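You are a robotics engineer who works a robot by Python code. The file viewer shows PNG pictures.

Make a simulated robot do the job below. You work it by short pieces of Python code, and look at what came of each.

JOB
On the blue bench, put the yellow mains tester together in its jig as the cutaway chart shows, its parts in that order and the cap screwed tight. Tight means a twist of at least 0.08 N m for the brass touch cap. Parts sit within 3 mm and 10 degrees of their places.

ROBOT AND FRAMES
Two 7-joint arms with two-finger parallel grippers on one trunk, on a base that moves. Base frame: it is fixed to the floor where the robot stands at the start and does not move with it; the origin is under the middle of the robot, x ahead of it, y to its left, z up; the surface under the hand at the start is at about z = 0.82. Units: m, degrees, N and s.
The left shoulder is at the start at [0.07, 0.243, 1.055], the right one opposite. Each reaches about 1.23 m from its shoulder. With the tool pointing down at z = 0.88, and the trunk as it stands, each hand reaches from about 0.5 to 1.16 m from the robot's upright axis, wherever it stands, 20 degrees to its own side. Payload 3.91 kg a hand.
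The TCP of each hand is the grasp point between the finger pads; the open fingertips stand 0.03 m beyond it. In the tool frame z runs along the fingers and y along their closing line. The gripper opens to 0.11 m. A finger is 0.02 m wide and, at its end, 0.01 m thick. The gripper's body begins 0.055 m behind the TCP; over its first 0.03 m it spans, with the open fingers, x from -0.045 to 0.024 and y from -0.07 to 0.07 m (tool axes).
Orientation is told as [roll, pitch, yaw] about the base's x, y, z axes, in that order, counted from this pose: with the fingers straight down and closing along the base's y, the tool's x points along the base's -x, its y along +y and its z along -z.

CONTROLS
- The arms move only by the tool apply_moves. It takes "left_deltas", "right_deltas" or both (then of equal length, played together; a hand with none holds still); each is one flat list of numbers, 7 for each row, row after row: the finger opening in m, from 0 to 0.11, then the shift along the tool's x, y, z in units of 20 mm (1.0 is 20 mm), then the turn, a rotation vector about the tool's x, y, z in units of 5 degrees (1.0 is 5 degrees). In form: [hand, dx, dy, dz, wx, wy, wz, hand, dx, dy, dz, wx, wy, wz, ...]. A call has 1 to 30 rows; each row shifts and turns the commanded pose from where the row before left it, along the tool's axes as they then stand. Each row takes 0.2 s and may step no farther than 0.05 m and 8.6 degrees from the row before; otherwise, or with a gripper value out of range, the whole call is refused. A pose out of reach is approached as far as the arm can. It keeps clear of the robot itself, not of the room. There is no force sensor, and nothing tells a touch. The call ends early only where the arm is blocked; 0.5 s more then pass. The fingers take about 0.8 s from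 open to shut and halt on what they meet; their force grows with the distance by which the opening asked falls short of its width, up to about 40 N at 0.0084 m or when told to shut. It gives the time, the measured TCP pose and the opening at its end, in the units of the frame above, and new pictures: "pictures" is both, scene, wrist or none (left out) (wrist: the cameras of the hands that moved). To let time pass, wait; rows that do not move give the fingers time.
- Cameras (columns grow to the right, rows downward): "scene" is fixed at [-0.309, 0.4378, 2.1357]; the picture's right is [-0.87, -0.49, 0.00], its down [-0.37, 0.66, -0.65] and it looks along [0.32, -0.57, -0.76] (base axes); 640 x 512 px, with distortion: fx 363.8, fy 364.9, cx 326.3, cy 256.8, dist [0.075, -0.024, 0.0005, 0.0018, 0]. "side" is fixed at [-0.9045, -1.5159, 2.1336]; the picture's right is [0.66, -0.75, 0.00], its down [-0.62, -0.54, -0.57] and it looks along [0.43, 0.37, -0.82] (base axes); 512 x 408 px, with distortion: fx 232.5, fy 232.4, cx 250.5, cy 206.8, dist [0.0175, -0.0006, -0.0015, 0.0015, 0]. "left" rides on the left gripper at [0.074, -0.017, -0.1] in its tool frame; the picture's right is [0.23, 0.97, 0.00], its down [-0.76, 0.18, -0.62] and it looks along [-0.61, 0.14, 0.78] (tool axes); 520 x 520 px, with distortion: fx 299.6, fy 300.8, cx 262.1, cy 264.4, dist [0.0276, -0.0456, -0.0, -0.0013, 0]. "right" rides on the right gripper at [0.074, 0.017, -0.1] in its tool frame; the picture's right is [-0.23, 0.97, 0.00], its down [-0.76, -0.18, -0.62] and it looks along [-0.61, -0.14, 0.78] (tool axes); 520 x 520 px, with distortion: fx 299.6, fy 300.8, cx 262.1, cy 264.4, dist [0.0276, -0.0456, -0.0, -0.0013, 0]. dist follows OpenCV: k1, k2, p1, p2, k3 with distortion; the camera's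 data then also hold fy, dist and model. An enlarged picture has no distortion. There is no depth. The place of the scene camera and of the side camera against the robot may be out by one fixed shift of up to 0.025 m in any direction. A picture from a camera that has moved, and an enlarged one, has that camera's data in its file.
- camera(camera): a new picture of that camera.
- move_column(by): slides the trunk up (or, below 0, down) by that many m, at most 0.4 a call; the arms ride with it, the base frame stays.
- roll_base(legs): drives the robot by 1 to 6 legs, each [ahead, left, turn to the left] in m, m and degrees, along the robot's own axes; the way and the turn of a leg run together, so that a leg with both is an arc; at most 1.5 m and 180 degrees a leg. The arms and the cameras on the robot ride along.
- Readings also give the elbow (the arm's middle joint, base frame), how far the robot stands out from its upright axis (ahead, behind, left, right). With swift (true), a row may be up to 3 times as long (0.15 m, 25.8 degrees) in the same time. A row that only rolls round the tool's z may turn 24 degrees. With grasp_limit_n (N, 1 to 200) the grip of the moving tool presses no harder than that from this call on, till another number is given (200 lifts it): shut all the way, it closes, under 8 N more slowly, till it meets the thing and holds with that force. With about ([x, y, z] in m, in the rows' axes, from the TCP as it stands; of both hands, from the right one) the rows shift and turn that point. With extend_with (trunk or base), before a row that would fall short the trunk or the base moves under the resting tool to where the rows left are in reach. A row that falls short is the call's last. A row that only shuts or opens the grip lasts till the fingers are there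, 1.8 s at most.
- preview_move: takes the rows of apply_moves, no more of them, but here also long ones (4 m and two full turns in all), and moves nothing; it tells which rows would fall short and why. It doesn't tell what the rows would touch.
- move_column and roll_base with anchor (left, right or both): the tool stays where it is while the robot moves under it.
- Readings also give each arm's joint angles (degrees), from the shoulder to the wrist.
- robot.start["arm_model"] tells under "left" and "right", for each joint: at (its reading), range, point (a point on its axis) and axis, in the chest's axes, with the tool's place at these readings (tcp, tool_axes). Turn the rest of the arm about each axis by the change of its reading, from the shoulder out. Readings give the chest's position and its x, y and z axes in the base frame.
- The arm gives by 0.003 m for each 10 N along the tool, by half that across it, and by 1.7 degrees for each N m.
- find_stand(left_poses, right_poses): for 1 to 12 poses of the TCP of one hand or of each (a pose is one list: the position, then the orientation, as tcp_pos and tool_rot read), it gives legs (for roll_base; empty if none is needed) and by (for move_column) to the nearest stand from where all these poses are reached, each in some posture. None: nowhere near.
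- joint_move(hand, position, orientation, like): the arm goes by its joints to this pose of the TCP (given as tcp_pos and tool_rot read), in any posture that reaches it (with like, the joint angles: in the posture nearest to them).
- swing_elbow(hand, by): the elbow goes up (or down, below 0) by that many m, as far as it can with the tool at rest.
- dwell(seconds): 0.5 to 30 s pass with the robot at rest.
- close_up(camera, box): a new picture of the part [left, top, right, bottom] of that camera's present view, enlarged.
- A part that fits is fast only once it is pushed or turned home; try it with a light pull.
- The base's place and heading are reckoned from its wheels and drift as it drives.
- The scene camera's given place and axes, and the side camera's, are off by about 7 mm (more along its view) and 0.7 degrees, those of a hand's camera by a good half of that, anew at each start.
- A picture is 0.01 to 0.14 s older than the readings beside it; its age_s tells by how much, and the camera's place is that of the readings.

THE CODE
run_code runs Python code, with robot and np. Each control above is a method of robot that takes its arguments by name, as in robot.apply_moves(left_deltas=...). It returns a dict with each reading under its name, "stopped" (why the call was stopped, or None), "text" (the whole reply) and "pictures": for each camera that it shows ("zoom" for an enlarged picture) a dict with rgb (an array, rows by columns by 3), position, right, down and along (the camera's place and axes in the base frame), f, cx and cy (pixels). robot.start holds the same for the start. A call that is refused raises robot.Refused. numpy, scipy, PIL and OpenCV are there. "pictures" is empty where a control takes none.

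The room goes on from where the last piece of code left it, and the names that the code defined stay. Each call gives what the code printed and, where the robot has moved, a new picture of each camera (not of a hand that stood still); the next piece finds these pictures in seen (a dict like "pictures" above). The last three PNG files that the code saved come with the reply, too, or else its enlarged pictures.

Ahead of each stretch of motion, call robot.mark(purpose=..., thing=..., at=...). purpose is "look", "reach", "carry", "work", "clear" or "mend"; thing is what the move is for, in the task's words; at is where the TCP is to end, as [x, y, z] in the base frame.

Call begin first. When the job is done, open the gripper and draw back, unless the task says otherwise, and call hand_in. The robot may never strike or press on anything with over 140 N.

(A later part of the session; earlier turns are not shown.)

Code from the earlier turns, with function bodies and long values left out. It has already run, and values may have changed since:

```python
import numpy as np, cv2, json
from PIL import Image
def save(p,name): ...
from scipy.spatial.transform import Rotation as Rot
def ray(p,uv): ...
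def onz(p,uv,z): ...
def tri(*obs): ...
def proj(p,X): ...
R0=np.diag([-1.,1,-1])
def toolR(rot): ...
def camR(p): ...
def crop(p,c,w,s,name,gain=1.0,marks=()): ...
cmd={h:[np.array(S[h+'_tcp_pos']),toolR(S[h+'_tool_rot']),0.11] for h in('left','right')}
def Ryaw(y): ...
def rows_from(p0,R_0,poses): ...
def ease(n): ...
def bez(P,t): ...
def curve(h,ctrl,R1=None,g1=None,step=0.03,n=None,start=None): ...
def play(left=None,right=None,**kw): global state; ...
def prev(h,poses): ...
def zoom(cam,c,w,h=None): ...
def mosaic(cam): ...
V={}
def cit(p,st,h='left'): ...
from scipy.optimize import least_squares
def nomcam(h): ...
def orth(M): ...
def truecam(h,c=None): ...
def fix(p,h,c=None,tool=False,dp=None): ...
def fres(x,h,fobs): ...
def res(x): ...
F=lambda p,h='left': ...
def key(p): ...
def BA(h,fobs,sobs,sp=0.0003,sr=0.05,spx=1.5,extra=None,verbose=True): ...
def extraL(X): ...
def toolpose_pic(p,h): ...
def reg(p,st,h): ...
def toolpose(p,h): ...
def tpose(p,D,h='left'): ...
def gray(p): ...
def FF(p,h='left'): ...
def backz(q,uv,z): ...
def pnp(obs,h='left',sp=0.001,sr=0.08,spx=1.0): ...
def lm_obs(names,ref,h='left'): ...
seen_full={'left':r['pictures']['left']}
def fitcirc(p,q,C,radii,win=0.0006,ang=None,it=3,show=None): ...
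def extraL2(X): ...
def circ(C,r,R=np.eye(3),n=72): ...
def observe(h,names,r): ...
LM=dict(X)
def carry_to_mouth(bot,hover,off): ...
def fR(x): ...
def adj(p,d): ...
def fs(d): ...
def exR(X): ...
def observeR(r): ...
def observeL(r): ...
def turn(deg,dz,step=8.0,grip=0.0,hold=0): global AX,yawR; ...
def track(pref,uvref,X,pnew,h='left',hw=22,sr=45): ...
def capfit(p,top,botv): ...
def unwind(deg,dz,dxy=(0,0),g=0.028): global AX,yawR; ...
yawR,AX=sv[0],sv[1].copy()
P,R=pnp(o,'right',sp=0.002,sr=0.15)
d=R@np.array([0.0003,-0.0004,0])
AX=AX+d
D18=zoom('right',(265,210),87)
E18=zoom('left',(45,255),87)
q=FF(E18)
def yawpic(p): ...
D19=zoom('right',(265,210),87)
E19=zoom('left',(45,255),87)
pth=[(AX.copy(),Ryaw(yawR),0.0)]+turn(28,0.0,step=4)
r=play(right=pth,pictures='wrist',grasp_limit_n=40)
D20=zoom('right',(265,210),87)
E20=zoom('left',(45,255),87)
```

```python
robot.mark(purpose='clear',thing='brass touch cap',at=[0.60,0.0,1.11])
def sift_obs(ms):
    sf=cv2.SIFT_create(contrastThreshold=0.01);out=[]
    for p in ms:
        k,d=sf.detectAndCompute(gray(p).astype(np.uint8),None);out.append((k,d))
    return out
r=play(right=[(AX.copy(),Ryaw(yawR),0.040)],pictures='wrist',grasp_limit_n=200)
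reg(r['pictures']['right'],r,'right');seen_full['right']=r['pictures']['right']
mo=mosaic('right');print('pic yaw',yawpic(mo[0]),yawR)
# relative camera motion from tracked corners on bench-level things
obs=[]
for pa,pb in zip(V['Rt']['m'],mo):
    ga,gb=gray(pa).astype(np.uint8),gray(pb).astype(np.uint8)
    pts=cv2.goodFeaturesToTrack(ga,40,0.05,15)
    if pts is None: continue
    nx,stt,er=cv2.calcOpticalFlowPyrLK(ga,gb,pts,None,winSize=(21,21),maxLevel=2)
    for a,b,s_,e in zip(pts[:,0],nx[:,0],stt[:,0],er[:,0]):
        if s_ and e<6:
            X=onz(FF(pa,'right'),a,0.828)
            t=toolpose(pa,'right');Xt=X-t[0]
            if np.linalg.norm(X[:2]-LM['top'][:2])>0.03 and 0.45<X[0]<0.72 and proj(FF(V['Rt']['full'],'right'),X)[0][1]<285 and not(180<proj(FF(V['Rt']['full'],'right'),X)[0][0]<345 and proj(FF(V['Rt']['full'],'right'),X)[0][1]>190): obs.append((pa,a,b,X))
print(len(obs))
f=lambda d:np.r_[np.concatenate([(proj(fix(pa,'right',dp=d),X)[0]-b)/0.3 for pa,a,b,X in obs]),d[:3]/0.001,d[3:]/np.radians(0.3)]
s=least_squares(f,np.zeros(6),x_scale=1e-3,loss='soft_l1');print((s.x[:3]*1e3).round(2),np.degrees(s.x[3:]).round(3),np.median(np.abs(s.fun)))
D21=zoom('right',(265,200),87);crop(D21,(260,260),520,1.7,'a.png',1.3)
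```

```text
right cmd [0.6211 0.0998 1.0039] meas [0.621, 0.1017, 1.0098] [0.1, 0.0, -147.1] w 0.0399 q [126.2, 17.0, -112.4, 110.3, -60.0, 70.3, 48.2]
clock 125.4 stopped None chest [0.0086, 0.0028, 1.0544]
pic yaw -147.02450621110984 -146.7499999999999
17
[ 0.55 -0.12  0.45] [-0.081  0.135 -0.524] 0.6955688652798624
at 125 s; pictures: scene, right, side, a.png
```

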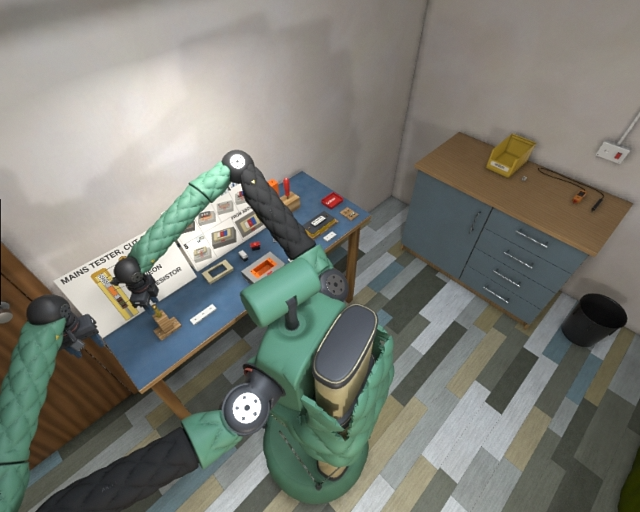

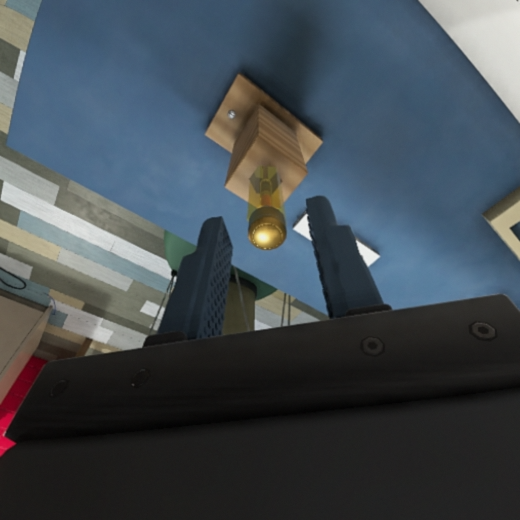

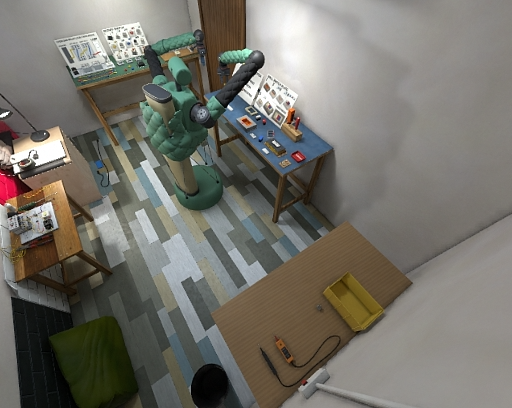

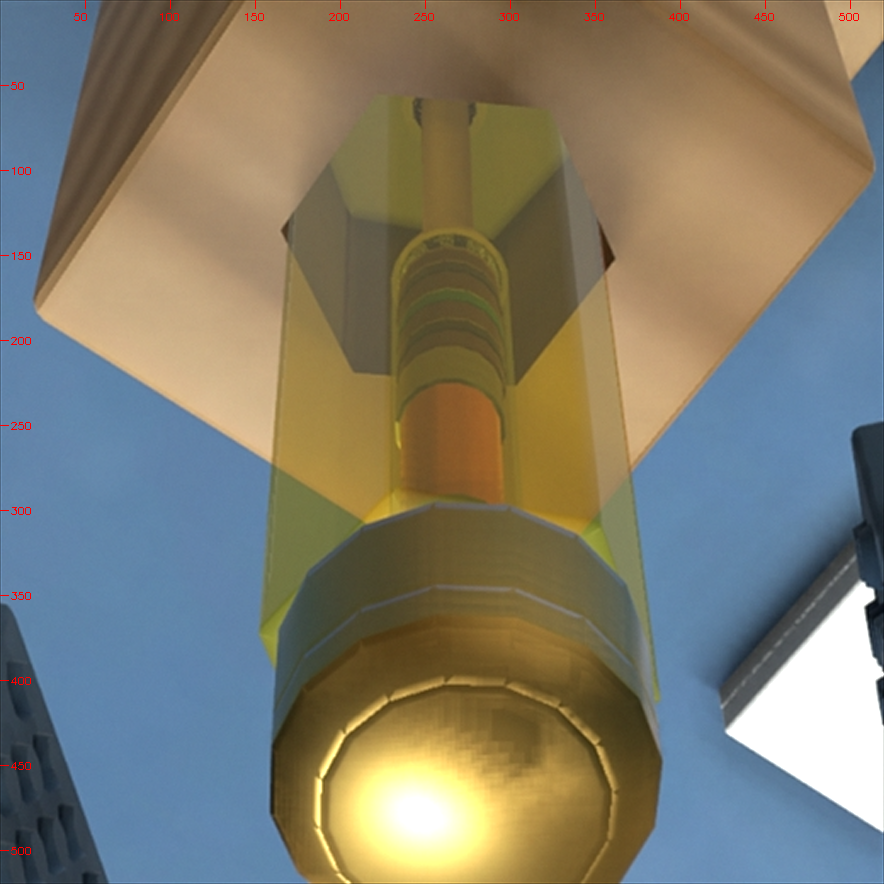

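```python
robot.mark(purpose='clear',thing='mains tester',at=[0.58,-0.08,1.12])
p0,Ra,_=cmd['right']
pth=curve('right',[p0+[0,0,0.08],[0.61,0.05,1.115],[0.58,-0.08,1.115]],Ra,0.08,step=0.026)
rr=robot.preview_move(right_deltas=rows_from(p0,Ra,pth));print(rr['text'])
assert 'every row' in rr['text']
r=play(right=pth,pictures='wrist')
observeL(r)
Ef=zoom('left',(65,230),87);q=FF(Ef)
crop(Ef,(260,260),520,1.8,'a.png',1.3,marks=proj(q,circ([LM['top'][0],LM['top'][1],0.976],0.0095,n=48)))
save(zoom('scene',(185,305),107),'b.png')
save(zoom('scene',(280,230),170),'c.png')
```

```text
every row is in reach
right cmd [ 0.58  -0.08   1.115] meas [0.577, -0.0778, 1.12] [0.3, 0.1, -147.1] w 0.08 q [135.7, 37.7, -111.1, 120.3, -55.8, 81.3, 40.3]
clock 128.3 stopped None chest [0.0086, 0.0011, 1.056]
E_h0 [268.8 257.1] 0.94; E_h1 [275.6 262.9] 0.99; E_h2 [271.6 257.3] 0.98; E_b2 [275.4 265.5] 0.99; E_b3 [264.6 262.5] 0.98; E_p3 [265.9 258.9] 0.96; 
pnp d [-0.66 -0.85  0.73] [-0.03 -0.05  0.02] sd [0.49 0.54 0.54] res [ 0.9  0.5 -2.9 -1.   0.1 -0.2  0.4  0.8  0.4  0.   1.1  0. ] TCP [0.58274 0.33265 1.12033]
at 128 s; pictures: scene, right, side, a.png, b.png, c.png
```

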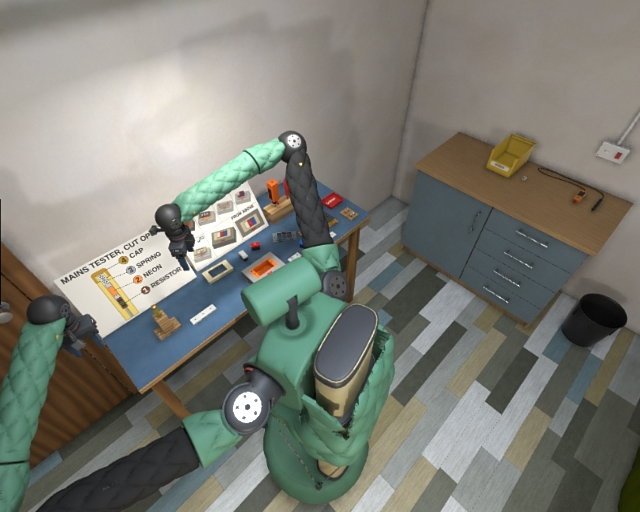

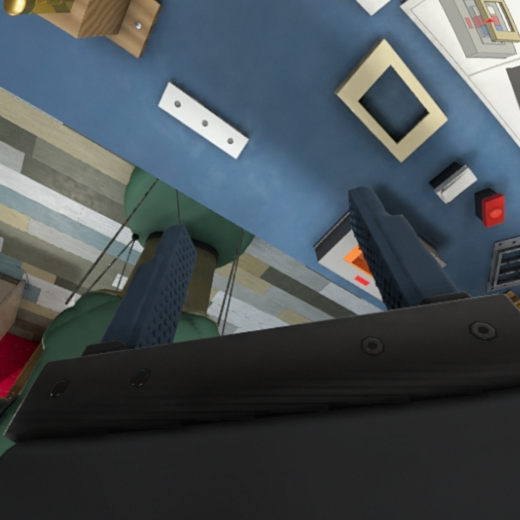

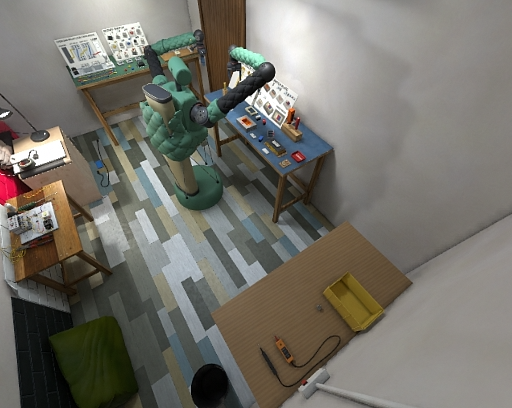

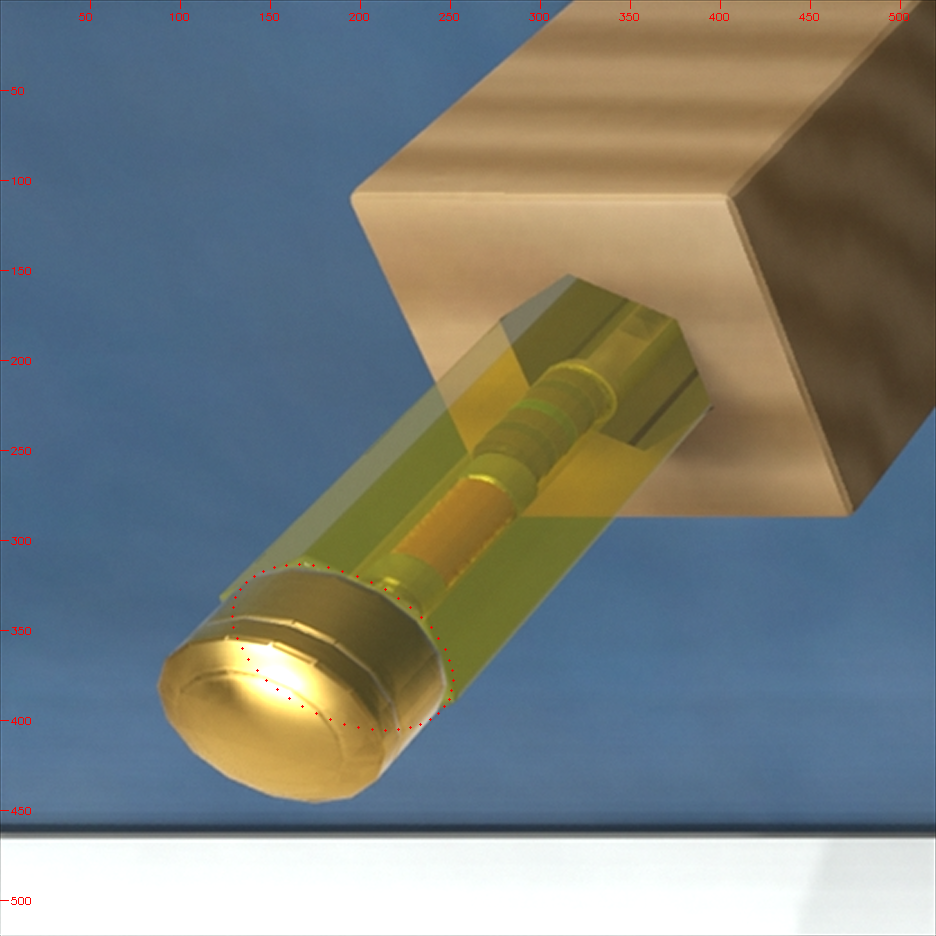

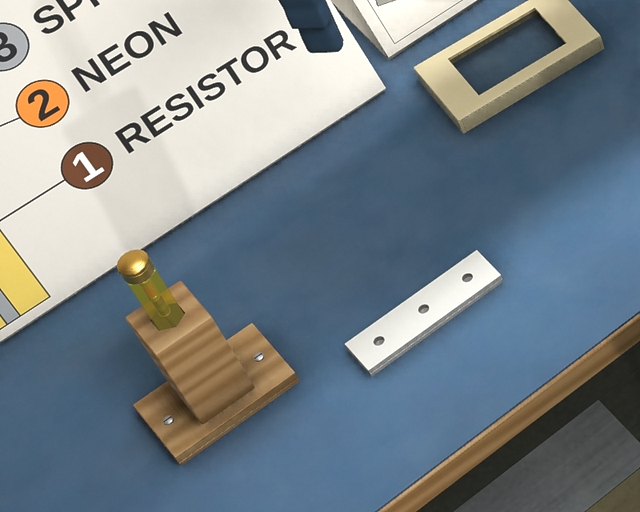

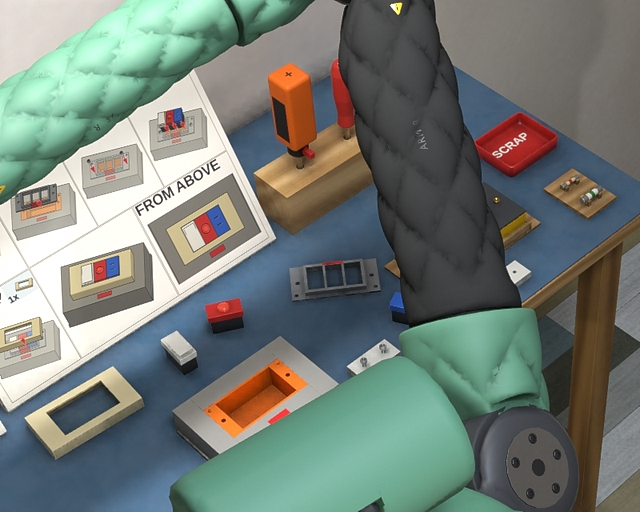

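Request:
hand_in()

```text
Handed in.
```

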